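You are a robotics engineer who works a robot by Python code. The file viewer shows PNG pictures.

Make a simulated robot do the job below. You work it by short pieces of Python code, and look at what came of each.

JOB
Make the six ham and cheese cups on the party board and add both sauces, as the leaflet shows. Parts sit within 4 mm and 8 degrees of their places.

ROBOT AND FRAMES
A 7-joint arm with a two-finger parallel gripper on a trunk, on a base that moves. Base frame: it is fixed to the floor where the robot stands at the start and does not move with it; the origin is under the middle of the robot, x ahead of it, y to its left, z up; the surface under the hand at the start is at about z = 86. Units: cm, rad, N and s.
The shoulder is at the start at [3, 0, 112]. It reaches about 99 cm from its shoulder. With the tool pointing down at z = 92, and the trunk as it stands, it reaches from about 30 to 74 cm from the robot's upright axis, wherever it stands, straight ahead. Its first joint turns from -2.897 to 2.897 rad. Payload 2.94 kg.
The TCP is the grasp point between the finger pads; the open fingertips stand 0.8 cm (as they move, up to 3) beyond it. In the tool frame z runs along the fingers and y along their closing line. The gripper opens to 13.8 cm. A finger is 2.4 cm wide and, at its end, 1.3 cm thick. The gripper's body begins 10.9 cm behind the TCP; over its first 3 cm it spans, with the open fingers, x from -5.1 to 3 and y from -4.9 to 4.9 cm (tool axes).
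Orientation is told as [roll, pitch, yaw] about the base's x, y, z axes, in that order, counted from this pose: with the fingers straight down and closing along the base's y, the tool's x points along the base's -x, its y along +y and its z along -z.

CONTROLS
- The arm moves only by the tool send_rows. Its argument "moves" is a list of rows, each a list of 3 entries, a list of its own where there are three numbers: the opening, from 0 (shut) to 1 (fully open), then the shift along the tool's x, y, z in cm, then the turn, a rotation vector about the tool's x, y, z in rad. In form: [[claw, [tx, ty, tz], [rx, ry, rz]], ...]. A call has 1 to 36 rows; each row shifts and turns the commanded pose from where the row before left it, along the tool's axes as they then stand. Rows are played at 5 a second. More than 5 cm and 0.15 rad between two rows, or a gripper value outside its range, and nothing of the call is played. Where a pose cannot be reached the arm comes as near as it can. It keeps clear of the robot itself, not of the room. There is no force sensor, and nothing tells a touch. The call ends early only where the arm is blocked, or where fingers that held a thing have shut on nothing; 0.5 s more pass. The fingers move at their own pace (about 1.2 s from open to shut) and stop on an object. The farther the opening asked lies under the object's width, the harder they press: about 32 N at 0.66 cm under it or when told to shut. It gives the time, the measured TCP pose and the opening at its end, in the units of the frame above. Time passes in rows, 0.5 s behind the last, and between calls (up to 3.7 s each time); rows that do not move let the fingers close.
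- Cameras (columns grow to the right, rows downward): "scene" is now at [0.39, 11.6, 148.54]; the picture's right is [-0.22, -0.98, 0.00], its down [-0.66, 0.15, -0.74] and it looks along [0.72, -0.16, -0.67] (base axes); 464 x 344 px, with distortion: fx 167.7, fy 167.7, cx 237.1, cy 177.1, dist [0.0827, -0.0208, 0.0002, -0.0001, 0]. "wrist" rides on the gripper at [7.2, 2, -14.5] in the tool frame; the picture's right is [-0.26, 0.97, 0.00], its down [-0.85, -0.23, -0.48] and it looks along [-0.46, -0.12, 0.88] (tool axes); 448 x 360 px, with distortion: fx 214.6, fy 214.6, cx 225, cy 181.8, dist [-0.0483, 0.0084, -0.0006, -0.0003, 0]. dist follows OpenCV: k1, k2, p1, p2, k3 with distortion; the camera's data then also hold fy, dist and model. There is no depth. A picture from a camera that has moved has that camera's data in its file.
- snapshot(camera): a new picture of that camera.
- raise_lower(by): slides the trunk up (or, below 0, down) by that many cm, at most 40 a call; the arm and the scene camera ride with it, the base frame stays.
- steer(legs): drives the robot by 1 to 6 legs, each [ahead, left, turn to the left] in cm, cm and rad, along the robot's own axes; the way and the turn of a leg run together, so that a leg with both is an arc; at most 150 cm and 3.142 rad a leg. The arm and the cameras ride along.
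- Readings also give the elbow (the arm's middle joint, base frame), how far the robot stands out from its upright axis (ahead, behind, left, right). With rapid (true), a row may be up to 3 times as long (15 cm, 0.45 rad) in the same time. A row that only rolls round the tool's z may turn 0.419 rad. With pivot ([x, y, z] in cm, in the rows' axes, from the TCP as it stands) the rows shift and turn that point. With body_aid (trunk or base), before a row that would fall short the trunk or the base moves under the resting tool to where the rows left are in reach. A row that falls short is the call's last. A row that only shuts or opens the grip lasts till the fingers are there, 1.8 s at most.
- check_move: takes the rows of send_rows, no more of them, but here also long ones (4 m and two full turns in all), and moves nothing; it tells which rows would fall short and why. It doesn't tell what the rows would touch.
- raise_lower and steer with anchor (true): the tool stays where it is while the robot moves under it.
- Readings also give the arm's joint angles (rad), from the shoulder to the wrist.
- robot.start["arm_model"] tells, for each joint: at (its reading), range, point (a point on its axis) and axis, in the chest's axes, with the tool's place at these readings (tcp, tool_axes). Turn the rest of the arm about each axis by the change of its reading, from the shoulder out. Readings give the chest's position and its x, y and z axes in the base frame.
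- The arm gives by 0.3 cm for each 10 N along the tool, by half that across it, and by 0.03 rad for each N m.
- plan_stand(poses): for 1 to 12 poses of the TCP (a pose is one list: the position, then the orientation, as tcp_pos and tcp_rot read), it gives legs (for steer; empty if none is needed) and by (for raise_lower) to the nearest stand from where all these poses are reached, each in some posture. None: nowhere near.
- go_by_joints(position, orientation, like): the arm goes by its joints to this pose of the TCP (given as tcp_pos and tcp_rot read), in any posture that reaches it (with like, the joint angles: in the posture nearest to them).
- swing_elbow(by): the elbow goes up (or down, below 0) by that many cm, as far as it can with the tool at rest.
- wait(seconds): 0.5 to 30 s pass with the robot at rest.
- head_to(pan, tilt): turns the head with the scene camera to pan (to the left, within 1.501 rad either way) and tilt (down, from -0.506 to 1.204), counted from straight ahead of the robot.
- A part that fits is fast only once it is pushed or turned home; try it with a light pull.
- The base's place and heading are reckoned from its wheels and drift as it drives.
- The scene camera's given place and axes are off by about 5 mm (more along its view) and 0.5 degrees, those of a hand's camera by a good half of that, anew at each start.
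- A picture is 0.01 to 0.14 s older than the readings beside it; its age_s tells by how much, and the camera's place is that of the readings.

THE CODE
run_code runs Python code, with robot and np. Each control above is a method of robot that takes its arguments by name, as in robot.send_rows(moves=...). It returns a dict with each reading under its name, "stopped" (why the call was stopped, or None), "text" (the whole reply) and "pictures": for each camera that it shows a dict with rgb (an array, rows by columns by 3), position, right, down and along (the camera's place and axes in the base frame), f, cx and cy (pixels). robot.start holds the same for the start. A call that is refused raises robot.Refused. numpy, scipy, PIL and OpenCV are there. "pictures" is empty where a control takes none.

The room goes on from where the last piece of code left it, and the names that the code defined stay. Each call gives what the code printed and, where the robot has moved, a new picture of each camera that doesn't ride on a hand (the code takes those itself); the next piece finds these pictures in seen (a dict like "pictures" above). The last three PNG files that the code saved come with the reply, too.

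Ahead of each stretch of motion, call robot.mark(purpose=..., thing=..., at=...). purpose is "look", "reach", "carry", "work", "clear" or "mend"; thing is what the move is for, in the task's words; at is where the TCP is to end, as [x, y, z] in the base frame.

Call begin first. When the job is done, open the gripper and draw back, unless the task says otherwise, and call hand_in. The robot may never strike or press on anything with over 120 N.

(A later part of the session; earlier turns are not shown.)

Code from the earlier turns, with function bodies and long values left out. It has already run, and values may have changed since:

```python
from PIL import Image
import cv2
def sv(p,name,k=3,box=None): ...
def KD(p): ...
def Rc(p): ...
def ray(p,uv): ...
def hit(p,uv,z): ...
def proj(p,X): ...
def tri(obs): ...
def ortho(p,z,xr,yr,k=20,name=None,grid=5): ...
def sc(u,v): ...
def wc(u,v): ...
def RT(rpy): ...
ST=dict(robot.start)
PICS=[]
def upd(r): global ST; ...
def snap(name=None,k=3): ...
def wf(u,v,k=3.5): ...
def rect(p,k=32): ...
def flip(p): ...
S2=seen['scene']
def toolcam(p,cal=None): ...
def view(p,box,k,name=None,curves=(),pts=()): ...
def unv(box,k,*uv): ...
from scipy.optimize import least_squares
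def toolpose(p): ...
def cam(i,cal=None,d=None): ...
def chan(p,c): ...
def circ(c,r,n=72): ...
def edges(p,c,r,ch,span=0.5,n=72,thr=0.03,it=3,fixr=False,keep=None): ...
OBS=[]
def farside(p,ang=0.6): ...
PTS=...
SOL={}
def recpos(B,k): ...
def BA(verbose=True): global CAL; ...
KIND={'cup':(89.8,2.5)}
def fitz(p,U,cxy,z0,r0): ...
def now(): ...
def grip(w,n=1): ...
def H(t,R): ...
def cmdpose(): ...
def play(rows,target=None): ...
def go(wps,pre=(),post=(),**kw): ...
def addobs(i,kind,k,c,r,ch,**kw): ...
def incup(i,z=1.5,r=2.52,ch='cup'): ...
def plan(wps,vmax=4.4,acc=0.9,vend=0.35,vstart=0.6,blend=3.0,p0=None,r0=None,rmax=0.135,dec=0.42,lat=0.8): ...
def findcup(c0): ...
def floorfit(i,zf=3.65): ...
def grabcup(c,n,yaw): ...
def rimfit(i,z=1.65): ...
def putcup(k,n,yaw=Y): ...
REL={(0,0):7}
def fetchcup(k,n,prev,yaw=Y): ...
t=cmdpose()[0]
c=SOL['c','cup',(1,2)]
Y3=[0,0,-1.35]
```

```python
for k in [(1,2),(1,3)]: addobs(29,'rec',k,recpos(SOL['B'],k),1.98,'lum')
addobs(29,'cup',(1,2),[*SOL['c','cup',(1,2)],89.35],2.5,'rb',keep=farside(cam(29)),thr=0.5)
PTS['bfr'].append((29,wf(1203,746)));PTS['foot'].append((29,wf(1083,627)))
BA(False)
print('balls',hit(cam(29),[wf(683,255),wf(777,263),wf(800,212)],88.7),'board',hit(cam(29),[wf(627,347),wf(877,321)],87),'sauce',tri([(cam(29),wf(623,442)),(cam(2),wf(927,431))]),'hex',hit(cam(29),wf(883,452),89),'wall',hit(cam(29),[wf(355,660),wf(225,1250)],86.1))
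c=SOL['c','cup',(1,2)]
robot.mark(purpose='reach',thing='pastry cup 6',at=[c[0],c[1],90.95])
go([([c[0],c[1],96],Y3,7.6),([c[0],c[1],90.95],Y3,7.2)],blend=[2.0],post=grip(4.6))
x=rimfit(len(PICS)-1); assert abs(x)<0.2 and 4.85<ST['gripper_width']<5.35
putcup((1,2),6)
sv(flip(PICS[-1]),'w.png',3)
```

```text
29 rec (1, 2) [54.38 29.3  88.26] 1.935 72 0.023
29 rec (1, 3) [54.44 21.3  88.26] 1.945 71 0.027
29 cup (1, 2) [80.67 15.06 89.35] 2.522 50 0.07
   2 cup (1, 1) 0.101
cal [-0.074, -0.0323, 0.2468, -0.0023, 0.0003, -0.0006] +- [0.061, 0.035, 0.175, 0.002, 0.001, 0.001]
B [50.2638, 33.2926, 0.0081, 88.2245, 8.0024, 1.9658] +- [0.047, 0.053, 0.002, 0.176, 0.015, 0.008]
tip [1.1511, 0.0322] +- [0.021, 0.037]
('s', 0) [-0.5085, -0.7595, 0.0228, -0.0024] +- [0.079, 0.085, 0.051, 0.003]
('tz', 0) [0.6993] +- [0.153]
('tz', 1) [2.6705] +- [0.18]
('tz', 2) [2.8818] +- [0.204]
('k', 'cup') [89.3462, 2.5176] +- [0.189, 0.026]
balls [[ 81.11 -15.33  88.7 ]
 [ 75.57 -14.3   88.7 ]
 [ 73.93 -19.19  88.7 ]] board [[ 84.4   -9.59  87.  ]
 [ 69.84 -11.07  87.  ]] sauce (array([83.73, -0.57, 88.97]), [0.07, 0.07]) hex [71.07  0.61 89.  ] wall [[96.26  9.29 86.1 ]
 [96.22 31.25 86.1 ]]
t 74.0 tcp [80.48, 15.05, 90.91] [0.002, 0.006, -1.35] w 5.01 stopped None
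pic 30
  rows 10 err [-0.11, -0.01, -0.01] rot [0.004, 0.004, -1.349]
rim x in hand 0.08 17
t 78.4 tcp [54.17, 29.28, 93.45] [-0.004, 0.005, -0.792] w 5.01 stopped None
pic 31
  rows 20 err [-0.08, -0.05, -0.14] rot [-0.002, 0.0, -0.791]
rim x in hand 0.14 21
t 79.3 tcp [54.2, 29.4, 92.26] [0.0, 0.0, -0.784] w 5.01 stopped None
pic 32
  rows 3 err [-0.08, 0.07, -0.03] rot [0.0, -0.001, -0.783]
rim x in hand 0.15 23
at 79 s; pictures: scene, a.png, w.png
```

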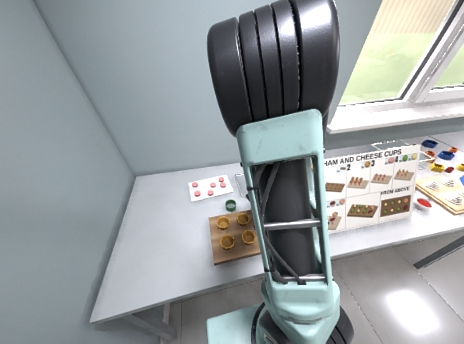

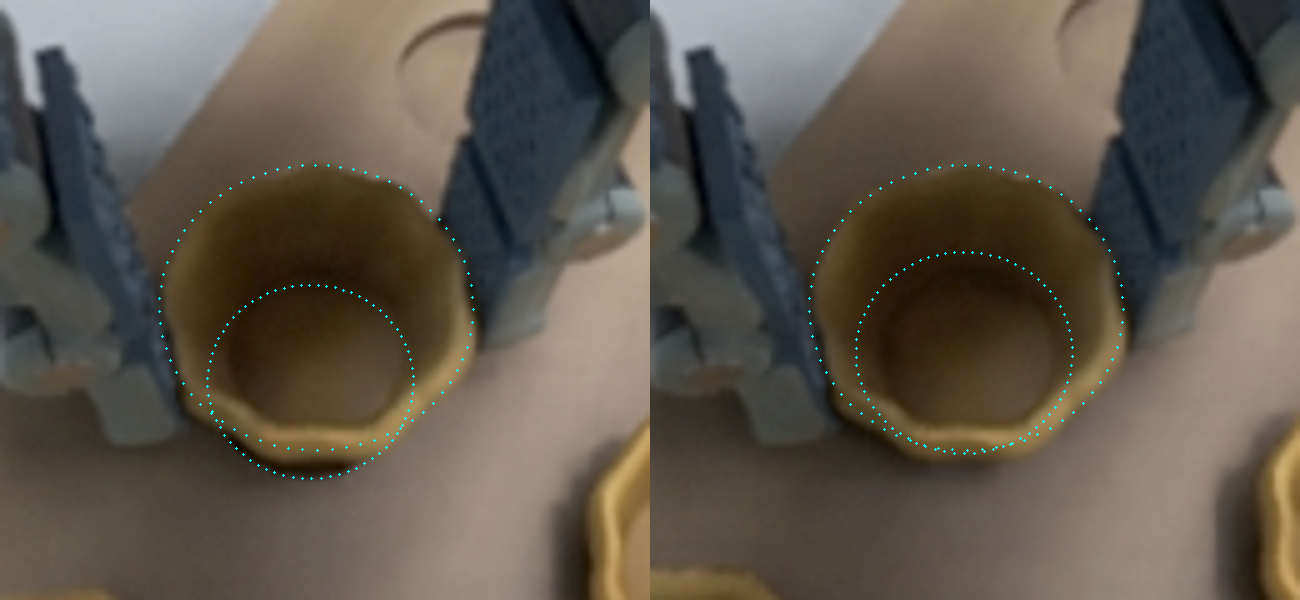

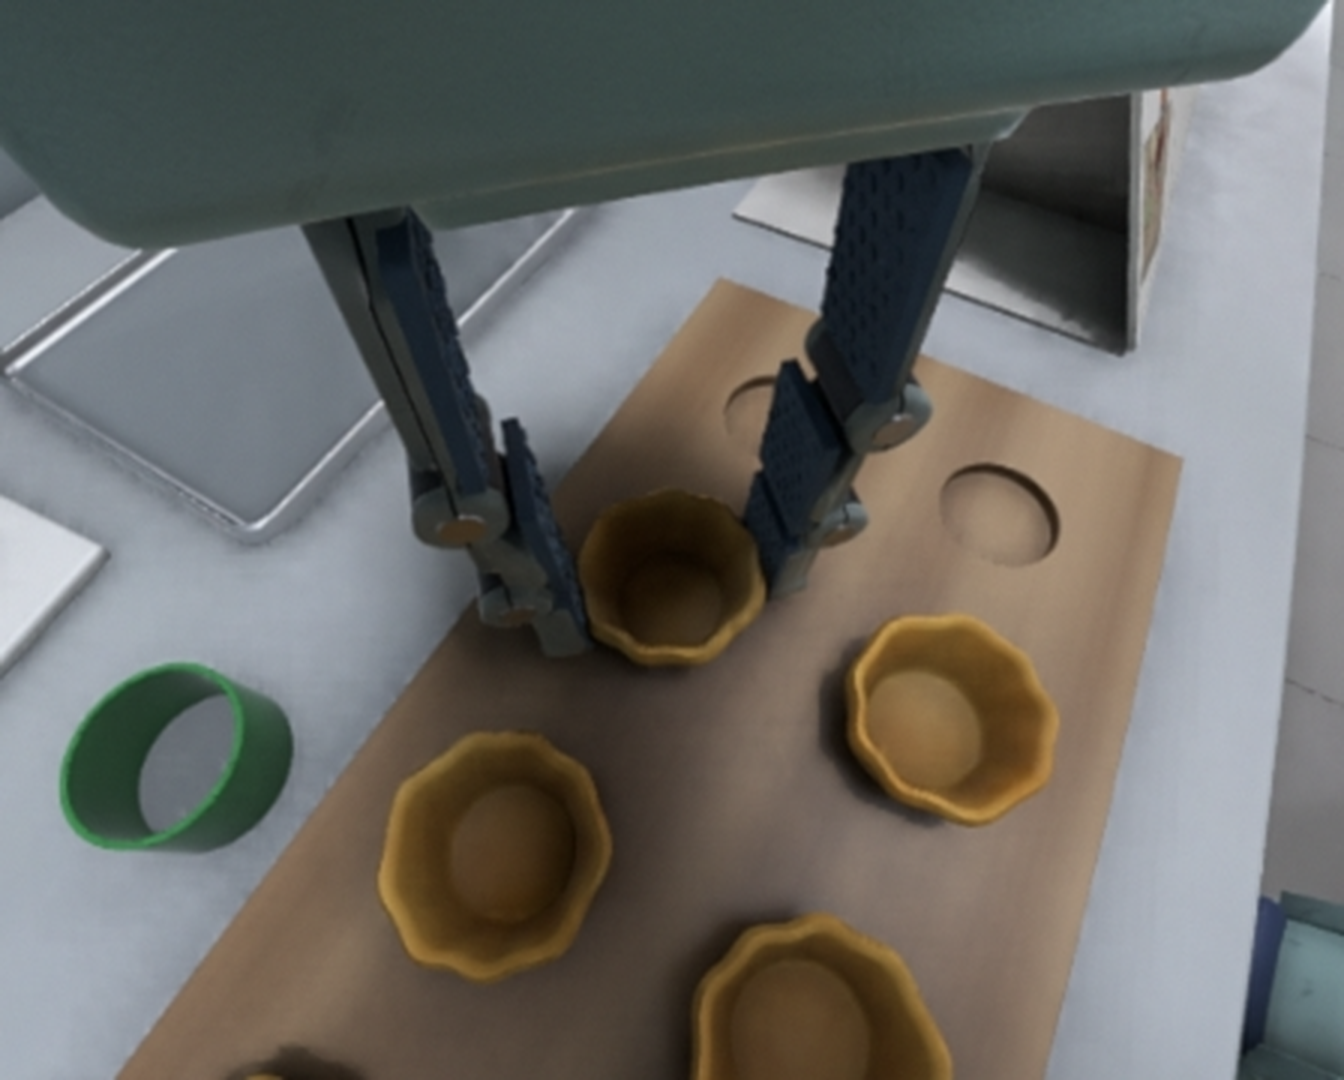

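```python
def s2(u,v): return (180+(u+.5)/8-.5,150+(v+.5)/8-.5)
Hs=hit(S2,[s2(345,279),s2(330,235),s2(264,278),s2(245,340),s2(138,347),s2(119,275)],87.4); 
Hs[:,:2]+=np.array([78.1,41.8])-Hs[0,:2]; print(Hs)
KIND['ham']=(87.5,1.5); KIND['hamb']=(86.5,1.5)
def side(p,sg):
    def k(E,U,c):
        d=c[:2]-p['position'][:2]; d/=np.linalg.norm(d); e=E[:,:2]-c[:2]; e/=np.linalg.norm(e,axis=1)[:,None]; return sg*(e@d)>-0.05
    return k
VIS={2:[1,4],3:[0,1],4:[0,1],5:[2,3],8:[1],21:[0,2,3],23:[0,2,3]}
Hs[1,:2]=[82.5,42.1];Hs[2,:2]=[79.3,46.9]
for i,L in VIS.items():
    for j in L:
        c,r,U,e=edges(cam(i),[*Hs[j,:2],87.0],1.7,'ham',span=0.9,thr=0.5)
        addobs(i,'ham',j,[c[0],c[1],87.5],1.5,'ham',keep=side(cam(i),1),thr=0.5)
addobs(32,'rec',(0,3),recpos(SOL['B'],(0,3)),1.98,'lum')
PTS['bfr'].append((32,wf(722,277,3)));PTS['bnr'].append((32,wf(1183,458,3)));PTS['p2'].append((32,wf(107,549,3)));PTS['foot'].append((32,wf(732,214,3)))
BA(False)
HAM={j:SOL.get(('c','ham',j),Hs[j,:2]) for j in range(6)}; print(HAM)
for i,L in VIS.items():
    for j in L:
        c,r,U,e=edges(cam(i),[*HAM[j],86.5],1.5,'-lum' if 0 else 'lum',keep=side(cam(i),-1),thr=0.3,fixr=True)
        o=least_squares(lambda x:np.hypot(*(hit(cam(i),U,x[0])[:,:2]-HAM[j]).T)-SOL['k','ham'][1],[86.5]); print(i,j,o.x,end='; ')
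print(SOL['p','p1'],SOL['p','p2'],SOL['p','foot'])
```

```text
[[78.1  41.8  87.4 ]
 [82.46 42.1  87.4 ]
 [79.36 46.88 87.4 ]
 [74.21 48.65 87.4 ]
 [75.11 55.04 87.4 ]
 [81.74 55.92 87.4 ]]
2 ham 1 [82.54 42.24 87.5 ] 1.387 37 0.042
2 ham 4 [74.94 55.12 87.5 ] 1.426 37 0.039
3 ham 0 [78.   41.86 87.5 ] 1.462 37 0.014
3 ham 1 [82.46 42.17 87.5 ] 1.456 37 0.014
4 ham 0 [78.1  41.93 87.5 ] 1.456 37 0.015
4 ham 1 [82.57 42.2  87.5 ] 1.468 37 0.009
5 ham 2 [79.91 46.72 87.5 ] 1.447 27 0.031
5 ham 3 [74.58 48.52 87.5 ] 1.441 37 0.023
8 ham 1 [82.33 42.22 87.5 ] 1.476 37 0.008
21 ham 0 [78.68 41.43 87.5 ] 1.46 37 0.045
21 ham 2 [79.99 46.65 87.5 ] 1.453 37 0.02
21 ham 3 [74.56 48.51 87.5 ] 1.449 37 0.015
23 ham 0 [78.5  41.54 87.5 ] 1.46 36 0.046
23 ham 2 [79.84 46.73 87.5 ] 1.424 37 0.023
23 ham 3 [74.42 48.59 87.5 ] 1.452 38 0.024
32 rec (0, 3) [46.35 21.3  88.22] 1.958 71 0.026
   2 cup (1, 1) 0.097
cal [-0.0762, -0.0369, 0.2465, -0.0024, 0.0002, -0.0004] +- [0.058, 0.035, 0.174, 0.002, 0.001, 0.001]
B [50.2675, 33.2959, 0.0076, 88.217, 8.0017, 1.9653] +- [0.042, 0.05, 0.002, 0.174, 0.014, 0.007]
tip [1.1512, 0.0318] +- [0.021, 0.037]
('s', 0) [-0.4955, -0.7619, 0.0187, -0.0025] +- [0.077, 0.083, 0.049, 0.003]
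('tz', 0) [0.6999] +- [0.153]
('tz', 1) [2.6701] +- [0.179]
('tz', 2) [2.8818] +- [0.205]
('k', 'cup') [89.3499, 2.5162] +- [0.187, 0.026]
('k', 'ham') [87.9721, 1.4248] +- [0.193, 0.028]
{0: array([77.84, 41.76]), 1: array([82.2 , 42.06]), 2: array([79.1 , 46.84]), 3: array([73.85, 48.63]), 4: array([74.64, 54.78]), 5: array([81.74, 55.92])}
2 1 [86.92]; 2 4 [87.02]; 3 0 [86.81]; 3 1 [86.85]; 4 0 [86.86]; 4 1 [86.84]; 5 2 [86.79]; 5 3 [86.81]; 8 1 [86.82]; 21 0 [86.88]; 21 2 [86.86]; 21 3 [86.86]; 23 0 [86.86]; 23 2 [86.83]; 23 3 [86.83]; [86.45 38.7  86.52] [73.18 37.22 86.47] [62.19  9.08 86.08]
at 79 s; pictures: none, as the robot has not moved
```

```python
HAM[5]=HAM[5]-[0.35,0.2]
def clearance(c,others,yaw,w,r,th=1.35):
    ax=np.array([-np.sin(yaw),np.cos(yaw)]); ac=np.array([np.cos(yaw),np.sin(yaw)]); m=9
    for o in others:
        d=np.array(o[:2])-c[:2]; a=abs(d@ax); b=abs(d@ac)
        m=min(m,np.hypot(max(r-a,0,a-w/2-th),max(0,b-1.2))-r)
    return m
def bestyaw(c,others,w,r,pref,need=1.0):
    ys=sorted(np.arange(-1.7,0.6,0.05),key=lambda y:abs(y-pref)); ys=[pref]+ys
    for y in ys:
        if clearance(c,others,y,w,r)>=need: return float(y)
    return float(max(ys,key=lambda y:clearance(c,others,y,w,r)))
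import itertools
best=None
for order in itertools.permutations(range(6)):
    y=-0.785;cost=0;L=[]
    for n,j in enumerate(order):
        oth=[HAM[m] for m in order[n+1:]]; y2=bestyaw(HAM[j],oth,4.8,1.45,y); cl=clearance(HAM[j],oth,y2,4.8,1.45); cost+=abs(y2-y)+10*max(0,1-cl); y=y2; L.append((j,round(y,3),round(cl,2)))
    if best is None or cost<best[0]-1e-6: best=(cost,L)
print(best); HORD=best[1]
t=cmdpose()[0]
robot.mark(purpose='clear',thing='pastry cup 6',at=t.tolist())
play(grip(7.0)); REL[1,2]=len(PICS)-1; rimfit(len(PICS)-1)
j,y,_=HORD[0]; c=HAM[j]; yaw=[0,0,y]
robot.mark(purpose='reach',thing='ham slice 1',at=[c[0],c[1],90.3])
go([([t[0],t[1],97.5],None,None),([c[0],c[1],96.5],yaw,4.8),([c[0],c[1],92.1],yaw,4.8)],blend=[2.5,3])
def findham(c0):
    p=cam(len(PICS)-1); c,r,U,e=edges(p,[c0[0],c0[1],SOL['k','ham'][0]],SOL['k','ham'][1],'ham',thr=0.3,span=0.7,keep=side(p,1),fixr=True); print('ham at',c,len(U),round(e,3),'shift',c[:2]-c0[:2]); return c
c1=findham(c)
view(PICS[-1],(150,120,300,260),8,'a.png',curves=[proj(cam(-1),circ(c1,1.43))],pts=proj(toolcam(PICS[-1]),[[sx*1.15,sy*(ST['gripper_width']/2+.03),2.9] for sx in(-1,1) for sy in(-1,1)]))
```

```text
(0.8149999999999998, [(2, -1.05, np.float64(1.13)), (3, -1.05, np.float64(2.29)), (0, -0.5, np.float64(1.04)), (1, -0.5, np.float64(8.47)), (4, -0.5, np.float64(2.83)), (5, -0.5, 9)])
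t 80.1 tcp [54.21, 29.38, 92.26] [0.001, 0.0, -0.784] w 7.01 stopped None
pic 33
rim x in hand 0.17 21
t 84.3 tcp [79.12, 46.93, 92.09] [0.003, 0.006, -1.046] w 4.76 stopped None
pic 34
  rows 19 err [0.05, 0.07, 0.04] rot [0.003, 0.002, -1.045]
ham at [79.09 46.83 87.97] 37 0.039 shift [-0.02 -0.01]
at 84 s; pictures: scene, a.png
```

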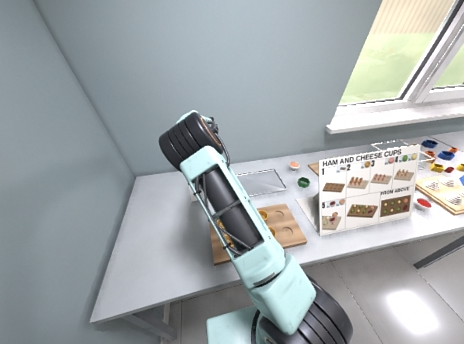

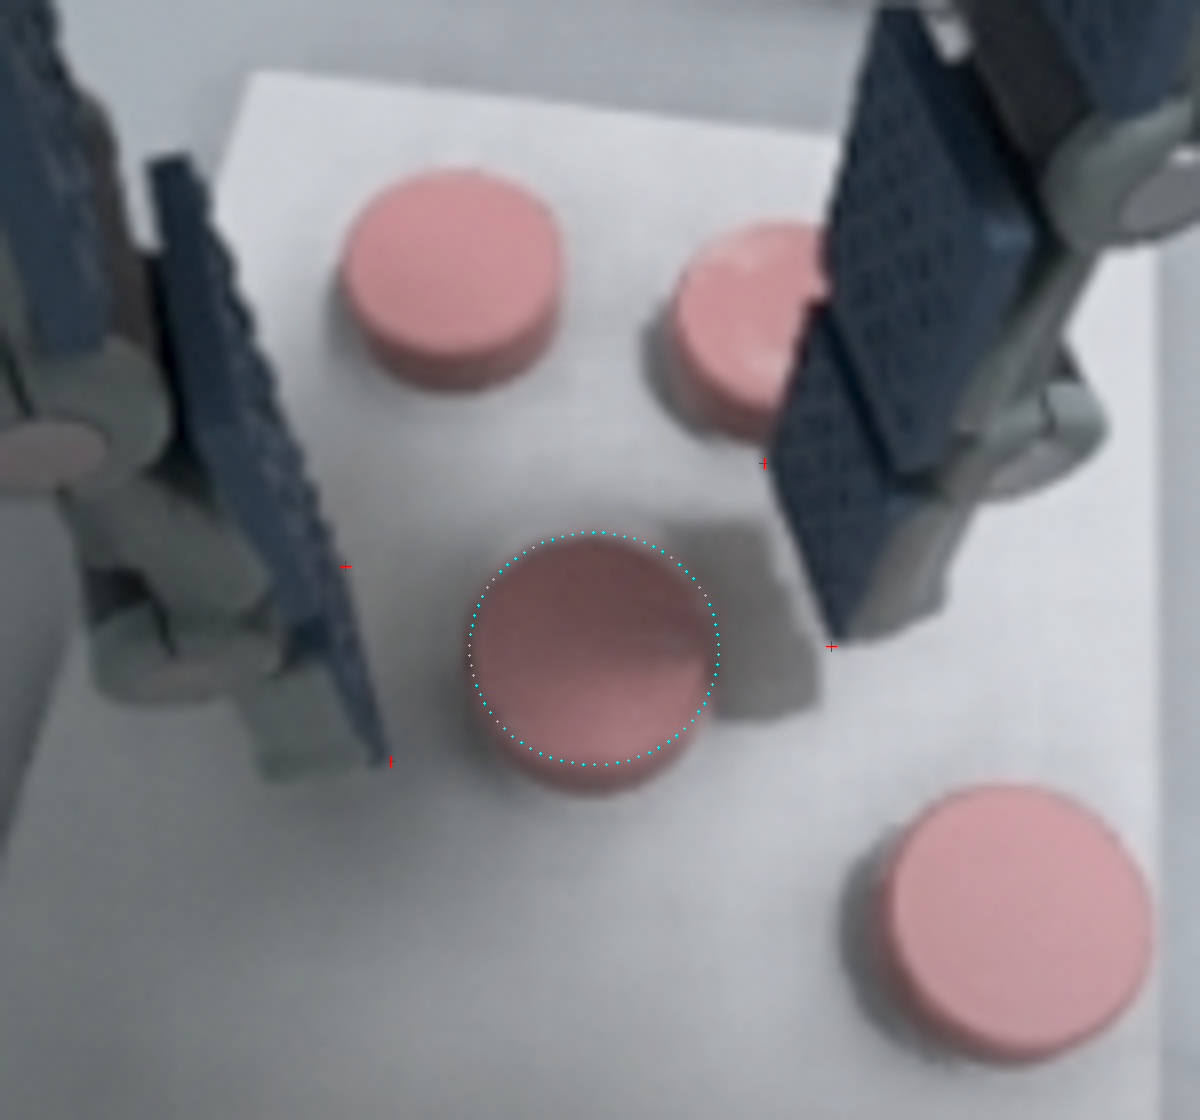

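```python
ZH=90.28
go([([c1[0],c1[1],ZH],yaw,None)],post=grip(2.45))
def hamfit(i,z=2.32):
    T=toolcam(PICS[i]); c,r,U,e=edges(T,[0,0,z],1.43,'ham',keep=lambda E,U,c:(abs(E[:,1])<1.1)&(E[:,0]<0),thr=0.1,span=0.45,fixr=True,it=1)
    E=hit(T,U,z); x=np.mean(E[:,0]+np.sqrt(1.43**2-E[:,1]**2)); print('ham x in hand',round(x,2),len(U)); return x
def hview(i,k=8,extra=()): 
    T=toolcam(PICS[i]); return view(PICS[i],(175,145,275,245),k,curves=[proj(T,circ([0,0,2.32],1.43)),proj(T,circ([0,0,3.5],1.43)[np.r_[-15:15]])]+list(extra))
hamfit(len(PICS)-1); Image.fromarray(hview(-1,10)).save('a.png')
# where the placed cups stand
KIND['cb']=(90.65,2.52)
for i,keys in [(22,[(0,0),(0,1),(0,2)]),(23,[(0,0),(0,1),(1,0)]),(27,[(0,1),(0,2),(1,0)]),(28,[(0,1),(1,1),(1,0)]),(32,[(0,2),(1,1)]),(33,[(0,2),(1,1),(1,2)]),(7,[(0,0)]),(13,[(0,1)]),(18,[(0,2)])]:
    for k in keys: addobs(i,'cb',k,recpos(SOL['B'],k)+[0,0,2.4],2.53,'cup',keep=side(cam(i),1),thr=0.2)
BA(False)
for k in REL: print(k,SOL['c','cb',k]-recpos(SOL['B'],k)[:2])
```

```text
t 86.2 tcp [79.13, 46.92, 90.21] [0.002, 0.006, -1.055] w 2.88 stopped None
pic 35
  rows 4 err [0.03, 0.02, -0.01] rot [0.004, 0.003, -1.055]
ham x in hand 0.09 21
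22 cb (0, 0) [46.18 45.32 90.62] 2.464 33 0.073
22 cb (0, 1) [46.19 36.99 90.62] 2.155 37 0.06
22 cb (0, 2) [46.1  29.01 90.62] 2.321 36 0.062
23 cb (0, 0) [46.23 45.3  90.62] 2.434 31 0.072
23 cb (0, 1) [46.25 37.   90.62] 2.127 36 0.049
23 cb (1, 0) [54.34 45.17 90.62] 2.298 36 0.055
27 cb (0, 1) [46.24 37.04 90.62] 2.195 38 0.081
27 cb (0, 2) [46.29 28.88 90.62] 2.148 36 0.067
27 cb (1, 0) [54.39 45.27 90.62] 2.226 35 0.09
28 cb (0, 1) [46.26 37.07 90.62] 2.22 36 0.079
28 cb (1, 1) [54.3  36.97 90.62] 2.247 37 0.066
28 cb (1, 0) [54.2  45.51 90.62] 2.441 34 0.094
32 cb (0, 2) [46.26 29.31 90.62] 2.434 33 0.081
32 cb (1, 1) [54.21 37.58 90.62] 2.379 33 0.088
33 cb (0, 2) [46.18 29.31 90.62] 2.386 34 0.073
33 cb (1, 1) [54.17 37.57 90.62] 2.376 36 0.086
33 cb (1, 2) [54.32 29.18 90.62] 2.271 33 0.076
7 cb (0, 0) [46.29 45.03 90.62] 2.449 37 0.072
13 cb (0, 1) [46.43 36.97 90.62] 2.232 37 0.063
18 cb (0, 2) [46.58 28.9  90.62] 2.176 36 0.071
   2 cup (1, 1) 0.097
   22 cb (0, 0) 0.083
   22 cb (0, 1) 0.104
   23 cb (0, 1) 0.132
   27 cb (0, 1) 0.112
   27 cb (0, 2) 0.111
   27 cb (1, 0) 0.106
   28 cb (0, 1) 0.119
   28 cb (1, 1) 0.139
   28 cb (1, 0) 0.115
   32 cb (1, 1) 0.096
   33 cb (1, 1) 0.083
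   33 cb (1, 2) 0.088
   7 cb (0, 0) 0.099
   13 cb (0, 1) 0.117
   18 cb (0, 2) 0.123
cal [-0.0698, -0.018, 0.2527, -0.0017, 0.0009, 0.0007] +- [0.058, 0.034, 0.175, 0.001, 0.001, 0.001]
B [50.2693, 33.2692, 0.0084, 88.2314, 7.9978, 1.965] +- [0.041, 0.049, 0.002, 0.175, 0.014, 0.007]
tip [1.1525, 0.0313] +- [0.022, 0.037]
('s', 0) [-0.4773, -0.7497, 0.0279, -0.0028] +- [0.077, 0.081, 0.053, 0.003]
('tz', 0) [0.6987] +- [0.154]
('tz', 1) [2.6623] +- [0.181]
('tz', 2) [2.875] +- [0.208]
('k', 'cup') [89.3684, 2.5145] +- [0.187, 0.026]
('k', 'ham') [87.9823, 1.4233] +- [0.194, 0.028]
('k', 'cb') [91.0116, 2.3029] +- [0.195, 0.028]
(0, 0) [0.07 0.04]
(0, 1) [0.16 0.18]
(0, 2) [-0.    0.16]
(1, 0) [-0.01  0.09]
(1, 1) [-0.13  0.16]
(1, 2) [-0.14  0.08]
at 86 s; pictures: scene, a.png
```

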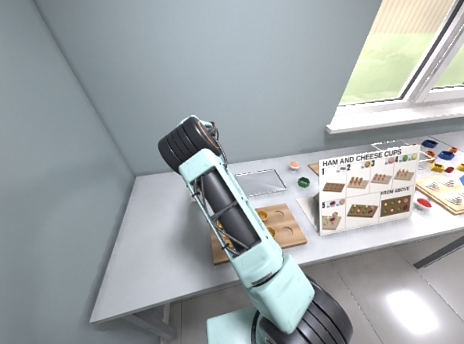

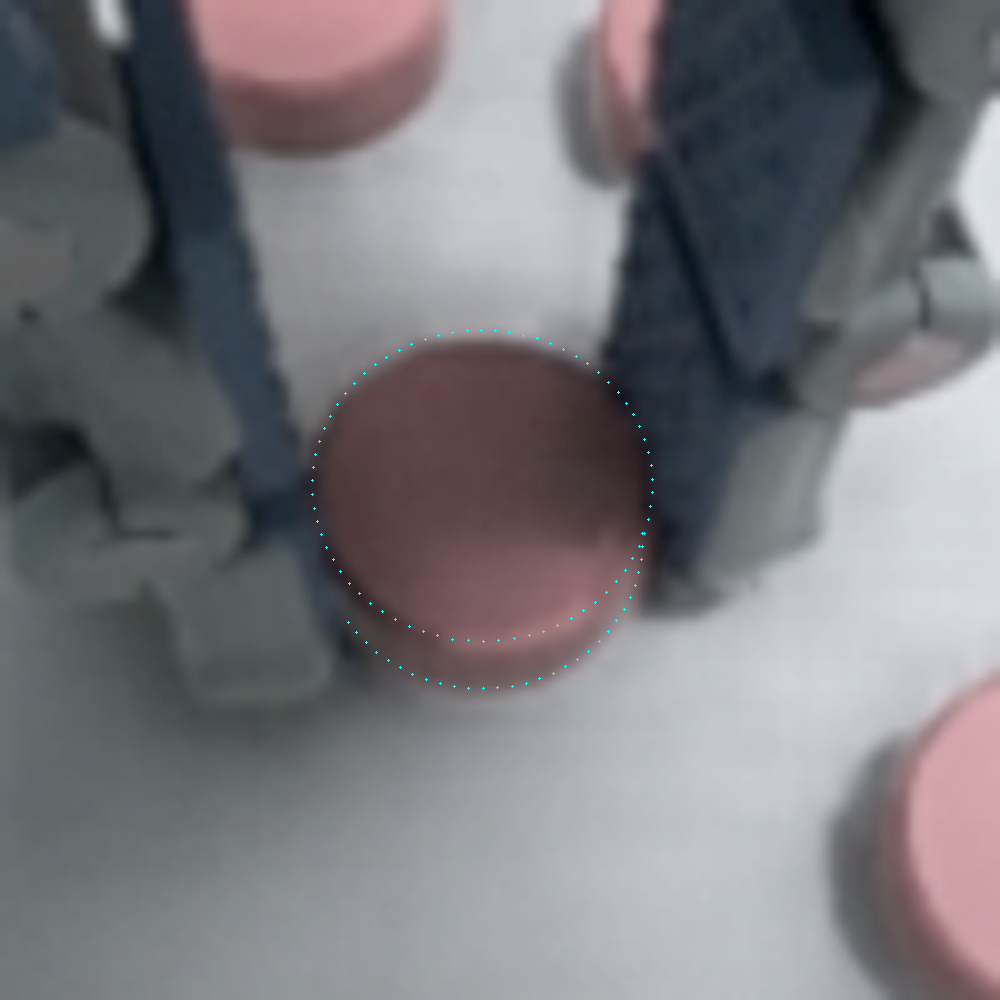

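```python
OBS[:]=[o for o in OBS if o[1]!='cb']
def satc(p):
    a=cv2.GaussianBlur(p['rgb'].astype(float),(0,0),0.6); return (a[...,2]+3)/(a[...,0]+a[...,1]+6)*4
for i,keys in [(22,[(0,0),(0,1),(0,2)]),(23,[(0,0),(0,1),(1,0)]),(27,[(0,1),(0,2),(1,0)]),(28,[(0,1),(1,1),(1,0)]),(32,[(0,2),(1,1)]),(33,[(0,2),(1,1),(1,2)]),(7,[(0,0)]),(13,[(0,1)]),(18,[(0,2)])]:
    for k in keys: addobs(i,'cb',k,recpos(SOL['B'],k)+[0,0,2.4],2.52,satc(PICS[i]),keep=farside(cam(i)),thr=0.4)
BA(False)
for k in REL: print(k,SOL['c','cb',k]-recpos(SOL['B'],k)[:2])
def cupxy(k): return 0.7*SOL['c','cb',k]+0.3*recpos(SOL['B'],k)[:2]
k=(0,0); t=cmdpose()[0]; g=cupxy(k)-(RT(yaw)@[0.07,0,0])[:2]
robot.mark(purpose='carry',thing='ham slice 1',at=[g[0],g[1],93.9])
go([([t[0],t[1],97.2],None,None),([g[0],g[1],97.2],yaw,None),([g[0],g[1],94.9],yaw,None)],blend=[3,2.2])
hamfit(len(PICS)-1); Image.fromarray(hview(-1,10,[proj(cam(-1),circ([*cupxy(k),SOL['k','cb'][0]],SOL['k','cb'][1]))])).save('a.png')
sv(robot.snapshot(camera='scene')['pictures']['scene'],'s.png',12,(195,200,275,270))
```

```text
22 cb (0, 0) [46.28 45.18 90.63] 2.59 48 0.08
22 cb (0, 1) [46.28 37.37 90.63] 2.642 39 0.081
22 cb (0, 2) [46.23 29.06 90.63] 2.589 40 0.076
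23 cb (0, 0) [46.26 45.18 90.63] 2.575 48 0.074
23 cb (0, 1) [46.29 37.38 90.63] 2.631 36 0.076
23 cb (1, 0) [54.19 45.42 90.63] 2.566 48 0.079
27 cb (0, 1) [46.25 37.33 90.63] 2.606 48 0.074
27 cb (0, 2) [46.23 29.22 90.63] 2.59 42 0.088
27 cb (1, 0) [54.27 45.42 90.63] 2.649 68 0.057
28 cb (0, 1) [46.3  37.27 90.63] 2.568 48 0.068
28 cb (1, 1) [54.1  37.4  90.63] 2.597 47 0.08
28 cb (1, 0) [54.21 45.27 90.63] 2.614 68 0.058
32 cb (0, 2) [46.35 29.28 90.63] 2.581 48 0.058
32 cb (1, 1) [54.22 37.27 90.63] 2.606 72 0.053
33 cb (0, 2) [46.38 29.29 90.63] 2.569 48 0.068
33 cb (1, 1) [54.23 37.25 90.63] 2.608 72 0.052
33 cb (1, 2) [54.16 29.5  90.63] 2.644 48 0.056
7 cb (0, 0) [46.26 45.35 90.63] 2.607 49 0.072
13 cb (0, 1) [46.3  37.46 90.63] 2.606 49 0.072
18 cb (0, 2) [46.28 29.4  90.63] 2.601 49 0.058
   2 cup (1, 1) 0.096
   2 ham 1 0.082
   22 cb (0, 0) 0.086
   22 cb (0, 1) 0.088
   22 cb (0, 2) 0.118
   23 cb (0, 0) 0.081
   23 cb (1, 0) 0.102
   27 cb (0, 1) 0.081
   27 cb (0, 2) 0.093
   28 cb (1, 1) 0.094
   13 cb (0, 1) 0.08
cal [-0.0775, -0.0481, 0.2423, -0.0028, -0.0003, -0.0002] +- [0.058, 0.034, 0.174, 0.001, 0.001, 0.001]
B [50.265, 33.2974, 0.0078, 88.22, 8.0025, 1.9651] +- [0.041, 0.05, 0.002, 0.174, 0.014, 0.007]
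tip [1.1516, 0.0321] +- [0.021, 0.037]
('s', 0) [-0.483, -0.7772, 0.0176, -0.0026] +- [0.077, 0.082, 0.049, 0.003]
('tz', 0) [0.7001] +- [0.153]
('tz', 1) [2.6696] +- [0.18]
('tz', 2) [2.8816] +- [0.205]
('k', 'cup') [89.3497, 2.5164] +- [0.186, 0.026]
('k', 'ham') [88.0026, 1.4232] +- [0.192, 0.028]
('k', 'cb') [90.5035, 2.6227] +- [0.185, 0.015]
(0, 0) [ 0.12 -0.05]
(0, 1) [0.06 0.05]
(0, 2) [0.01 0.  ]
(1, 0) [0.11 0.02]
(1, 1) [-0.   -0.01]
(1, 2) [-0.13  0.12]
t 90.4 tcp [46.34, 45.3, 94.88] [-0.003, 0.004, -1.054] w 2.88 stopped None
pic 36
  rows 19 err [0.01, 0.06, 0.03] rot [-0.001, 0.001, -1.054]
ham x in hand -0.05 20
at 90 s; pictures: scene, a.png, s.png
```

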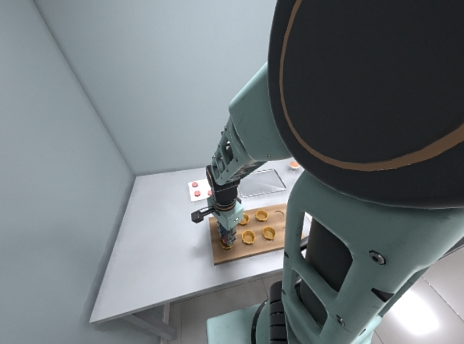

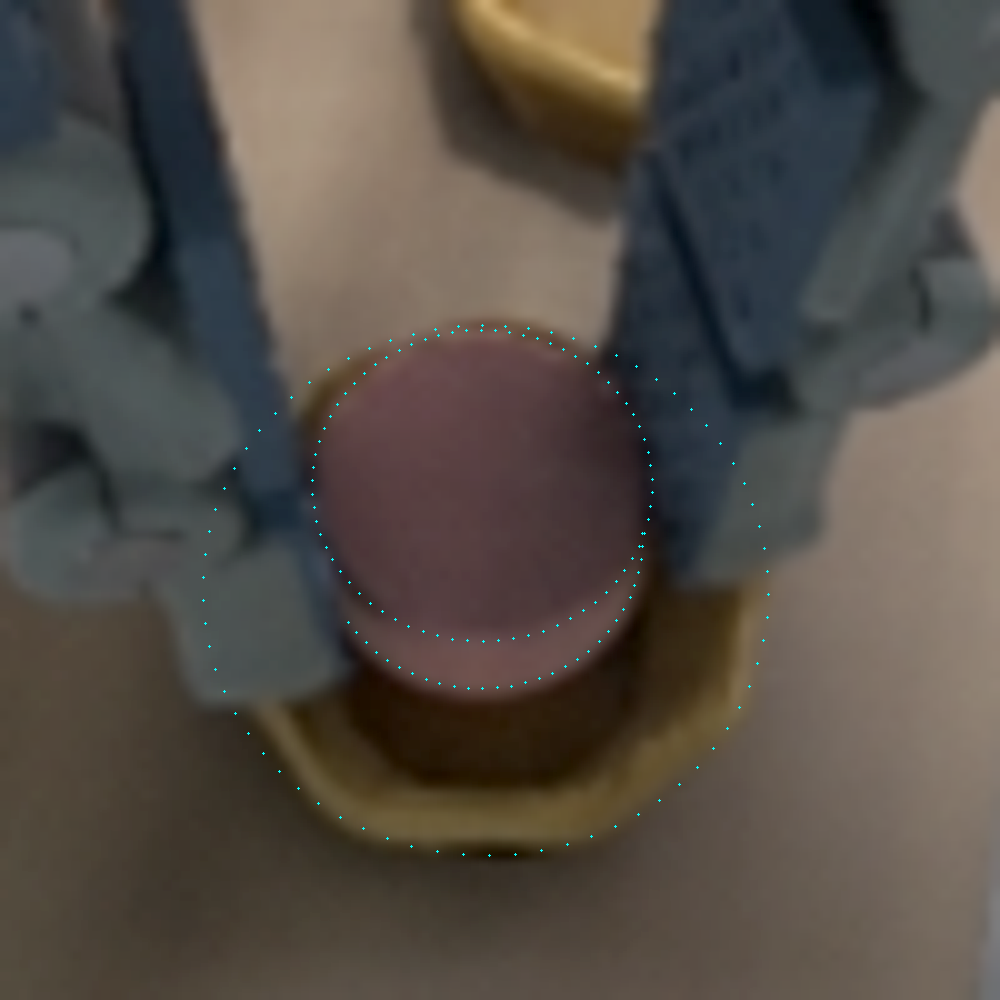

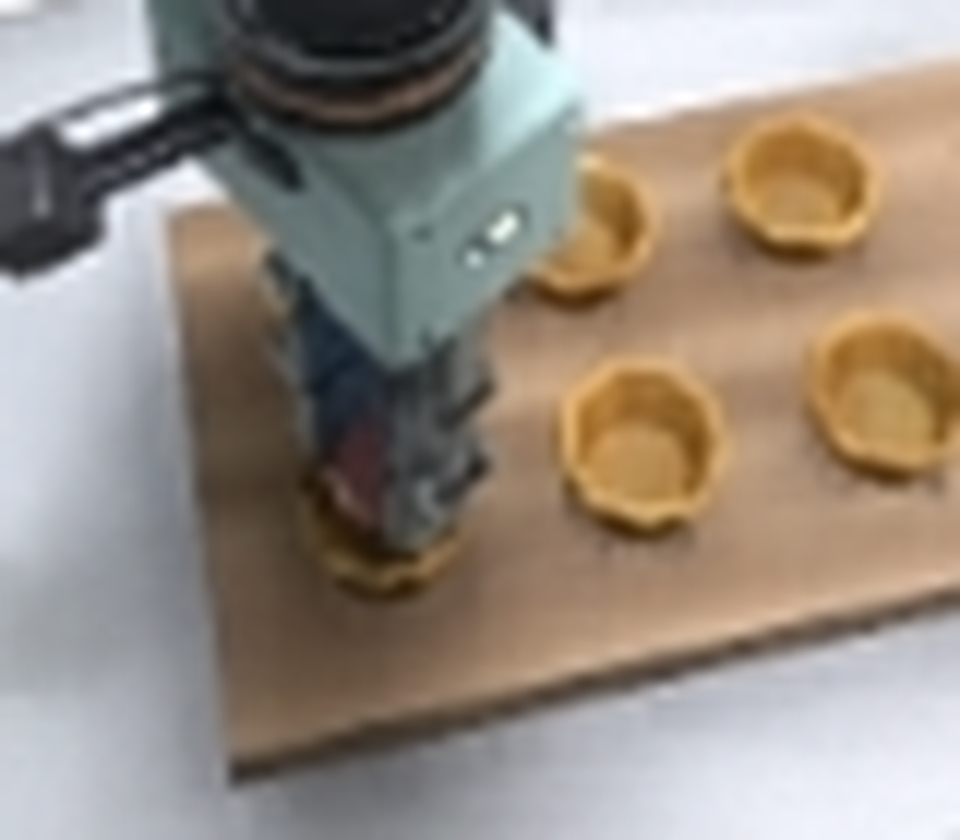

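```python
snap()
Image.fromarray(np.hstack([view(PICS[i],(190,160,260,235),7) for i in (35,36,37)])).save('a.png')
```

```text
pic 37
at 90 s; pictures: a.png
```

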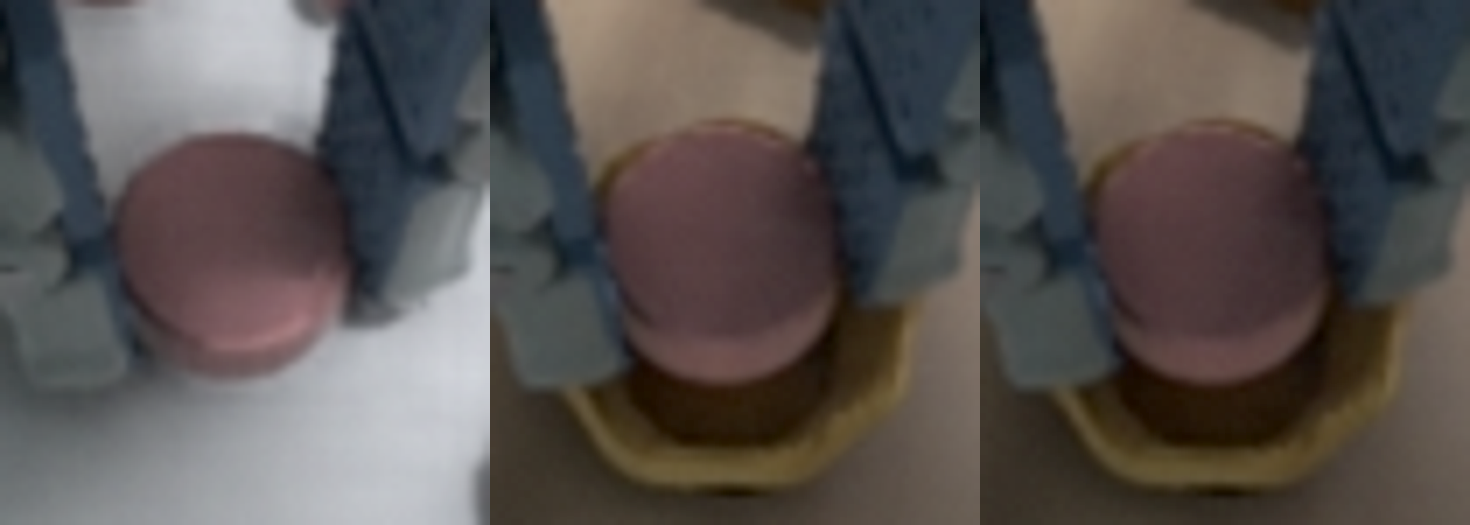

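```python
ZR=93.85
go([([g[0],g[1],ZR],yaw,None)],vstart=0.4,vend=0.3,acc=0.5)
def cview(i,k,kk=6):
    return view(PICS[i],(170,140,280,250),kk,curves=[proj(cam(i),circ([*cupxy(k),90.5],2.62,48)),proj(cam(i),circ([*cupxy(k),89.9],1.43,36))])
a=cview(-1,k)
robot.mark(purpose='clear',thing='ham slice 1',at=[g[0],g[1],ZR])
play(grip(4.8))
Image.fromarray(np.hstack([a,cview(-1,k)])).save('a.png')
```

```text
t 91.1 tcp [46.42, 45.2, 93.95] [-0.002, 0.004, -1.054] w 2.88 stopped None
pic 38
  rows 2 err [0.14, -0.05, 0.07] rot [0.001, 0.0, -1.054]
t 91.9 tcp [46.4, 45.17, 93.96] [-0.002, 0.004, -1.054] w 4.79 stopped None
pic 39
at 92 s; pictures: scene, a.png
```

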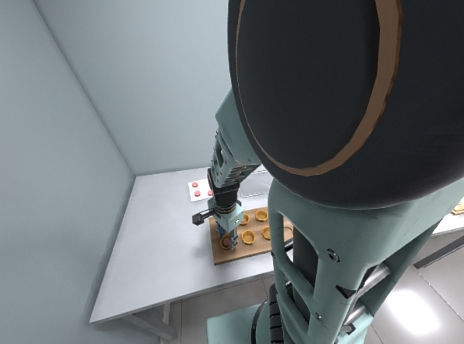

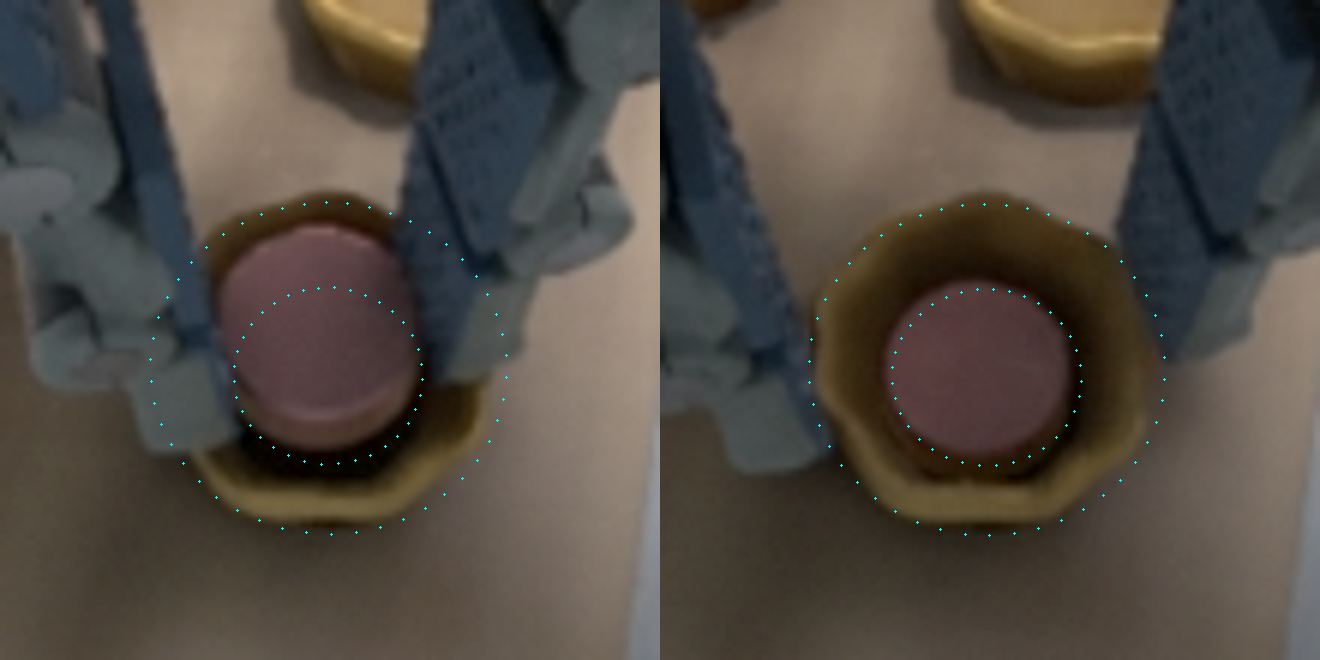

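```python
HREL={(0,0):39}
def doham(n,k):
    j,y,_=HORD[n-1]; c=HAM[j]; yaw=[0,0,y]; t=cmdpose()[0]
    robot.mark(purpose='reach',thing=f'ham slice {n}',at=[c[0],c[1],ZH])
    go([([t[0],t[1],96.8],None,None),([c[0],c[1],96.3],yaw,4.8),([c[0],c[1],92.1],yaw,4.8)],blend=[2.5,3])
    c1=findham(c); a=view(PICS[-1],(170,140,280,250),4,curves=[proj(cam(-1),circ(c1,1.43,36))]); Image.fromarray(a).save(f'h{n}.png')
    assert np.linalg.norm(c1[:2]-c)<0.6
    if j<4: c1[:2]=(c1[:2]+c)/2
    go([([c1[0],c1[1],ZH],yaw,None)],post=grip(2.45))
    x=hamfit(len(PICS)-1); b=view(PICS[-1],(170,140,280,250),4,curves=[proj(toolcam(PICS[-1]),circ([0,0,2.32],1.43,36))]); Image.fromarray(np.hstack([a,b])).save(f'h{n}.png')
    assert abs(x)<0.3 and 2.7<ST['gripper_width']<3.1
    t=cmdpose()[0]; g=cupxy(k)-(RT(yaw)@[x*0.7,0,0])[:2]
    robot.mark(purpose='carry',thing=f'ham slice {n}',at=[g[0],g[1],ZR])
    go([([t[0],t[1],97.2],None,None),([g[0],g[1],97.4],yaw,None),([g[0],g[1],ZR],yaw,None)],blend=[3,1.6],vend=0.25,dec=0.36)
    c_=cview(-1,k,4); Image.fromarray(np.hstack([a,b,c_])).save(f'h{n}.png'); assert ST['gripper_width']>2.7 and np.linalg.norm(now()[0][:2]-g)<0.3
    robot.mark(purpose='clear',thing=f'ham slice {n}',at=[g[0],g[1],ZR])
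    play(grip(4.8)); HREL[k]=len(PICS)-1
    Image.fromarray(np.hstack([a,b,c_,cview(-1,k,4)])).save(f'h{n}.png')
doham(2,(0,1)); doham(3,(0,2))
```

```text
t 95.8 tcp [73.69, 48.58, 92.08] [-0.002, 0.004, -1.054] w 4.79 stopped None
pic 40
  rows 17 err [-0.1, -0.12, 0.06] rot [-0.0, 0.0, -1.054]
ham at [73.8  48.51 88.  ] 37 0.024 shift [-0.05 -0.12]
t 97.8 tcp [73.79, 48.47, 90.25] [-0.002, 0.004, -1.054] w 2.91 stopped None
pic 41
  rows 4 err [-0.08, -0.05, -0.02] rot [0.0, -0.0, -1.053]
ham x in hand 0.04 22
t 102.1 tcp [46.24, 37.41, 93.79] [-0.003, 0.004, -1.054] w 2.91 stopped None
pic 42
  rows 20 err [0.03, 0.09, -0.03] rot [-0.001, -0.0, -1.054]
t 102.6 tcp [46.33, 37.29, 93.92] [-0.002, 0.004, -1.054] w 4.78 stopped None
pic 43
t 106.6 tcp [77.79, 41.91, 92.0] [0.002, 0.003, -0.501] w 4.78 stopped None
pic 44
  rows 18 err [0.02, 0.18, -0.1] rot [0.003, -0.0, -0.501]
ham at [77.75 41.88 88.  ] 37 0.022 shift [-0.09  0.12]
t 108.5 tcp [77.84, 41.92, 90.16] [0.002, 0.003, -0.501] w 2.92 stopped None
pic 45
  rows 4 err [0.07, 0.09, -0.05] rot [0.003, -0.0, -0.5]
ham x in hand -0.13 19
t 113.1 tcp [46.11, 29.33, 93.73] [0.002, 0.005, -0.501] w 2.92 stopped None
pic 46
  rows 21 err [-0.15, 0.01, -0.02] rot [0.002, 0.002, -0.501]
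t 113.9 tcp [46.13, 29.32, 93.7] [0.003, 0.003, -0.501] w 4.78 stopped None
pic 47
at 114 s; pictures: scene, h2.png, h3.png
```

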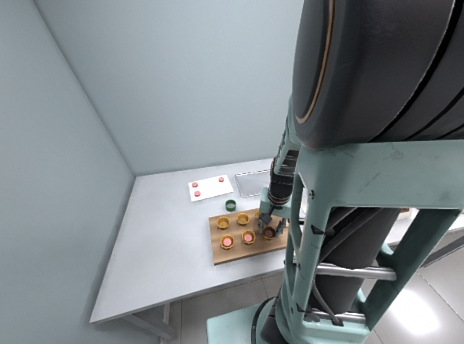

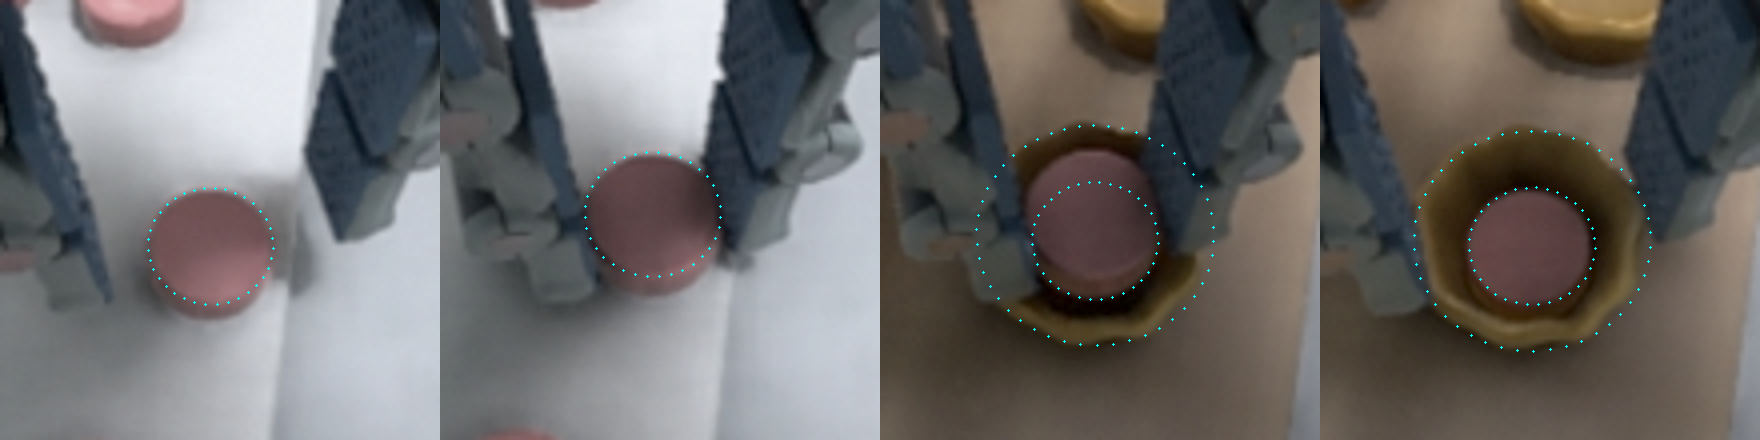

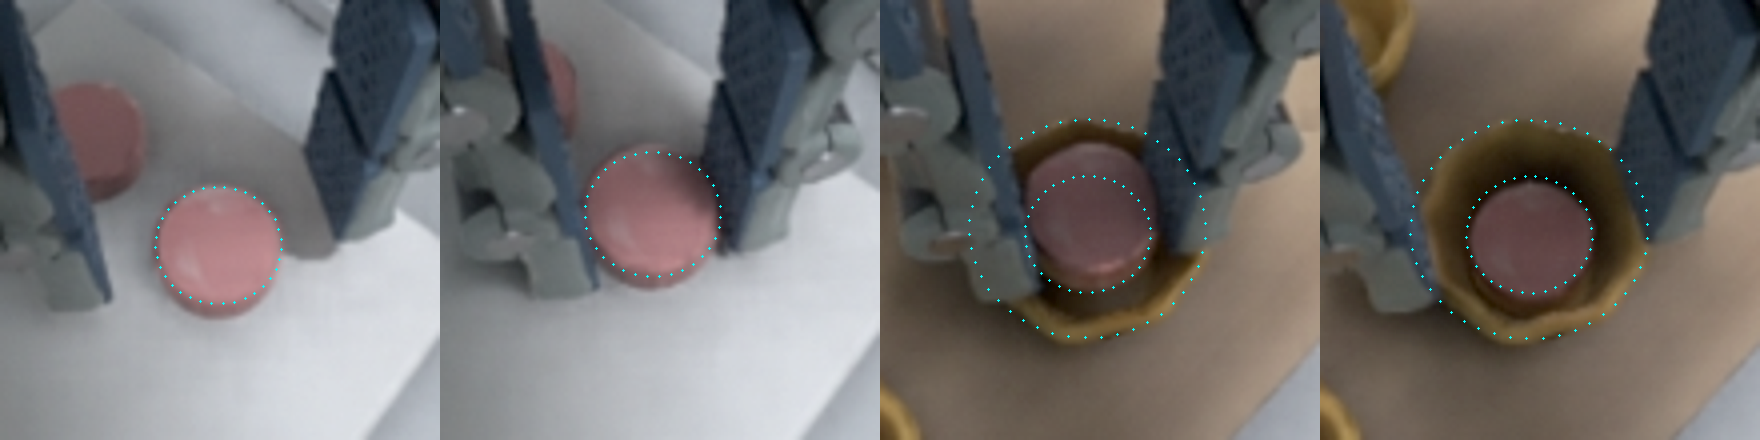

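```python
doham(4,(1,1)); doham(5,(1,0)); doham(6,(1,2))
```

```text
t 118.1 tcp [82.18, 42.14, 92.03] [0.002, 0.003, -0.501] w 4.78 stopped None
pic 48
  rows 19 err [-0.02, 0.04, -0.01] rot [0.002, 0.0, -0.501]
ham at [82.19 42.04 88.  ] 37 0.022 shift [-0.01 -0.01]
t 120.0 tcp [82.16, 42.26, 90.22] [0.0, 0.003, -0.501] w 2.87 stopped None
pic 49
  rows 4 err [0.0, 0.09, -0.07] rot [0.001, -0.001, -0.5]
ham x in hand -0.07 19
t 124.3 tcp [54.24, 37.39, 93.81] [0.001, 0.004, -0.501] w 2.87 stopped None
pic 50
  rows 20 err [0.01, 0.04, 0.04] rot [0.002, -0.0, -0.501]
t 124.8 tcp [54.23, 37.36, 93.77] [0.001, 0.004, -0.501] w 4.81 stopped None
pic 51
t 128.6 tcp [74.55, 54.82, 91.97] [0.001, 0.004, -0.501] w 4.81 stopped None
pic 52
  rows 17 err [-0.01, 0.08, 0.03] rot [0.002, 0.001, -0.501]
ham at [74.74 54.92 88.  ] 37 0.021 shift [0.1  0.14]
t 130.2 tcp [74.7, 54.96, 90.25] [0.001, 0.004, -0.501] w 2.92 stopped None
pic 53
  rows 4 err [-0.02, 0.07, -0.04] rot [0.002, 0.001, -0.502]
ham x in hand 0.0 21
t 134.4 tcp [54.24, 45.34, 93.94] [0.001, 0.004, -0.501] w 2.92 stopped None
pic 54
  rows 19 err [0.05, 0.04, 0.12] rot [0.002, 0.0, -0.502]
t 134.9 tcp [54.23, 45.35, 93.94] [0.001, 0.004, -0.501] w 4.81 stopped None
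pic 55
t 138.8 tcp [81.47, 55.83, 92.12] [0.001, 0.006, -0.501] w 4.81 stopped None
pic 56
  rows 17 err [0.08, 0.11, -0.01] rot [0.001, 0.001, -0.501]
ham at [81.27 55.85 88.  ] 37 0.022 shift [-0.12  0.13]
t 140.8 tcp [81.29, 55.88, 90.27] [0.001, 0.004, -0.501] w 2.87 stopped None
pic 57
  rows 4 err [0.04, 0.01, 0.01] rot [0.002, 0.001, -0.501]
ham x in hand 0.03 21
t 145.6 tcp [54.27, 29.59, 93.81] [0.001, 0.004, -0.501] w 2.87 stopped None
pic 58
  rows 22 err [0.08, 0.09, -0.06] rot [0.002, 0.001, -0.501]
t 146.4 tcp [54.27, 29.6, 93.82] [0.001, 0.004, -0.501] w 4.8 stopped None
pic 59
at 146 s; pictures: scene, h4.png, h5.png, h6.png
```

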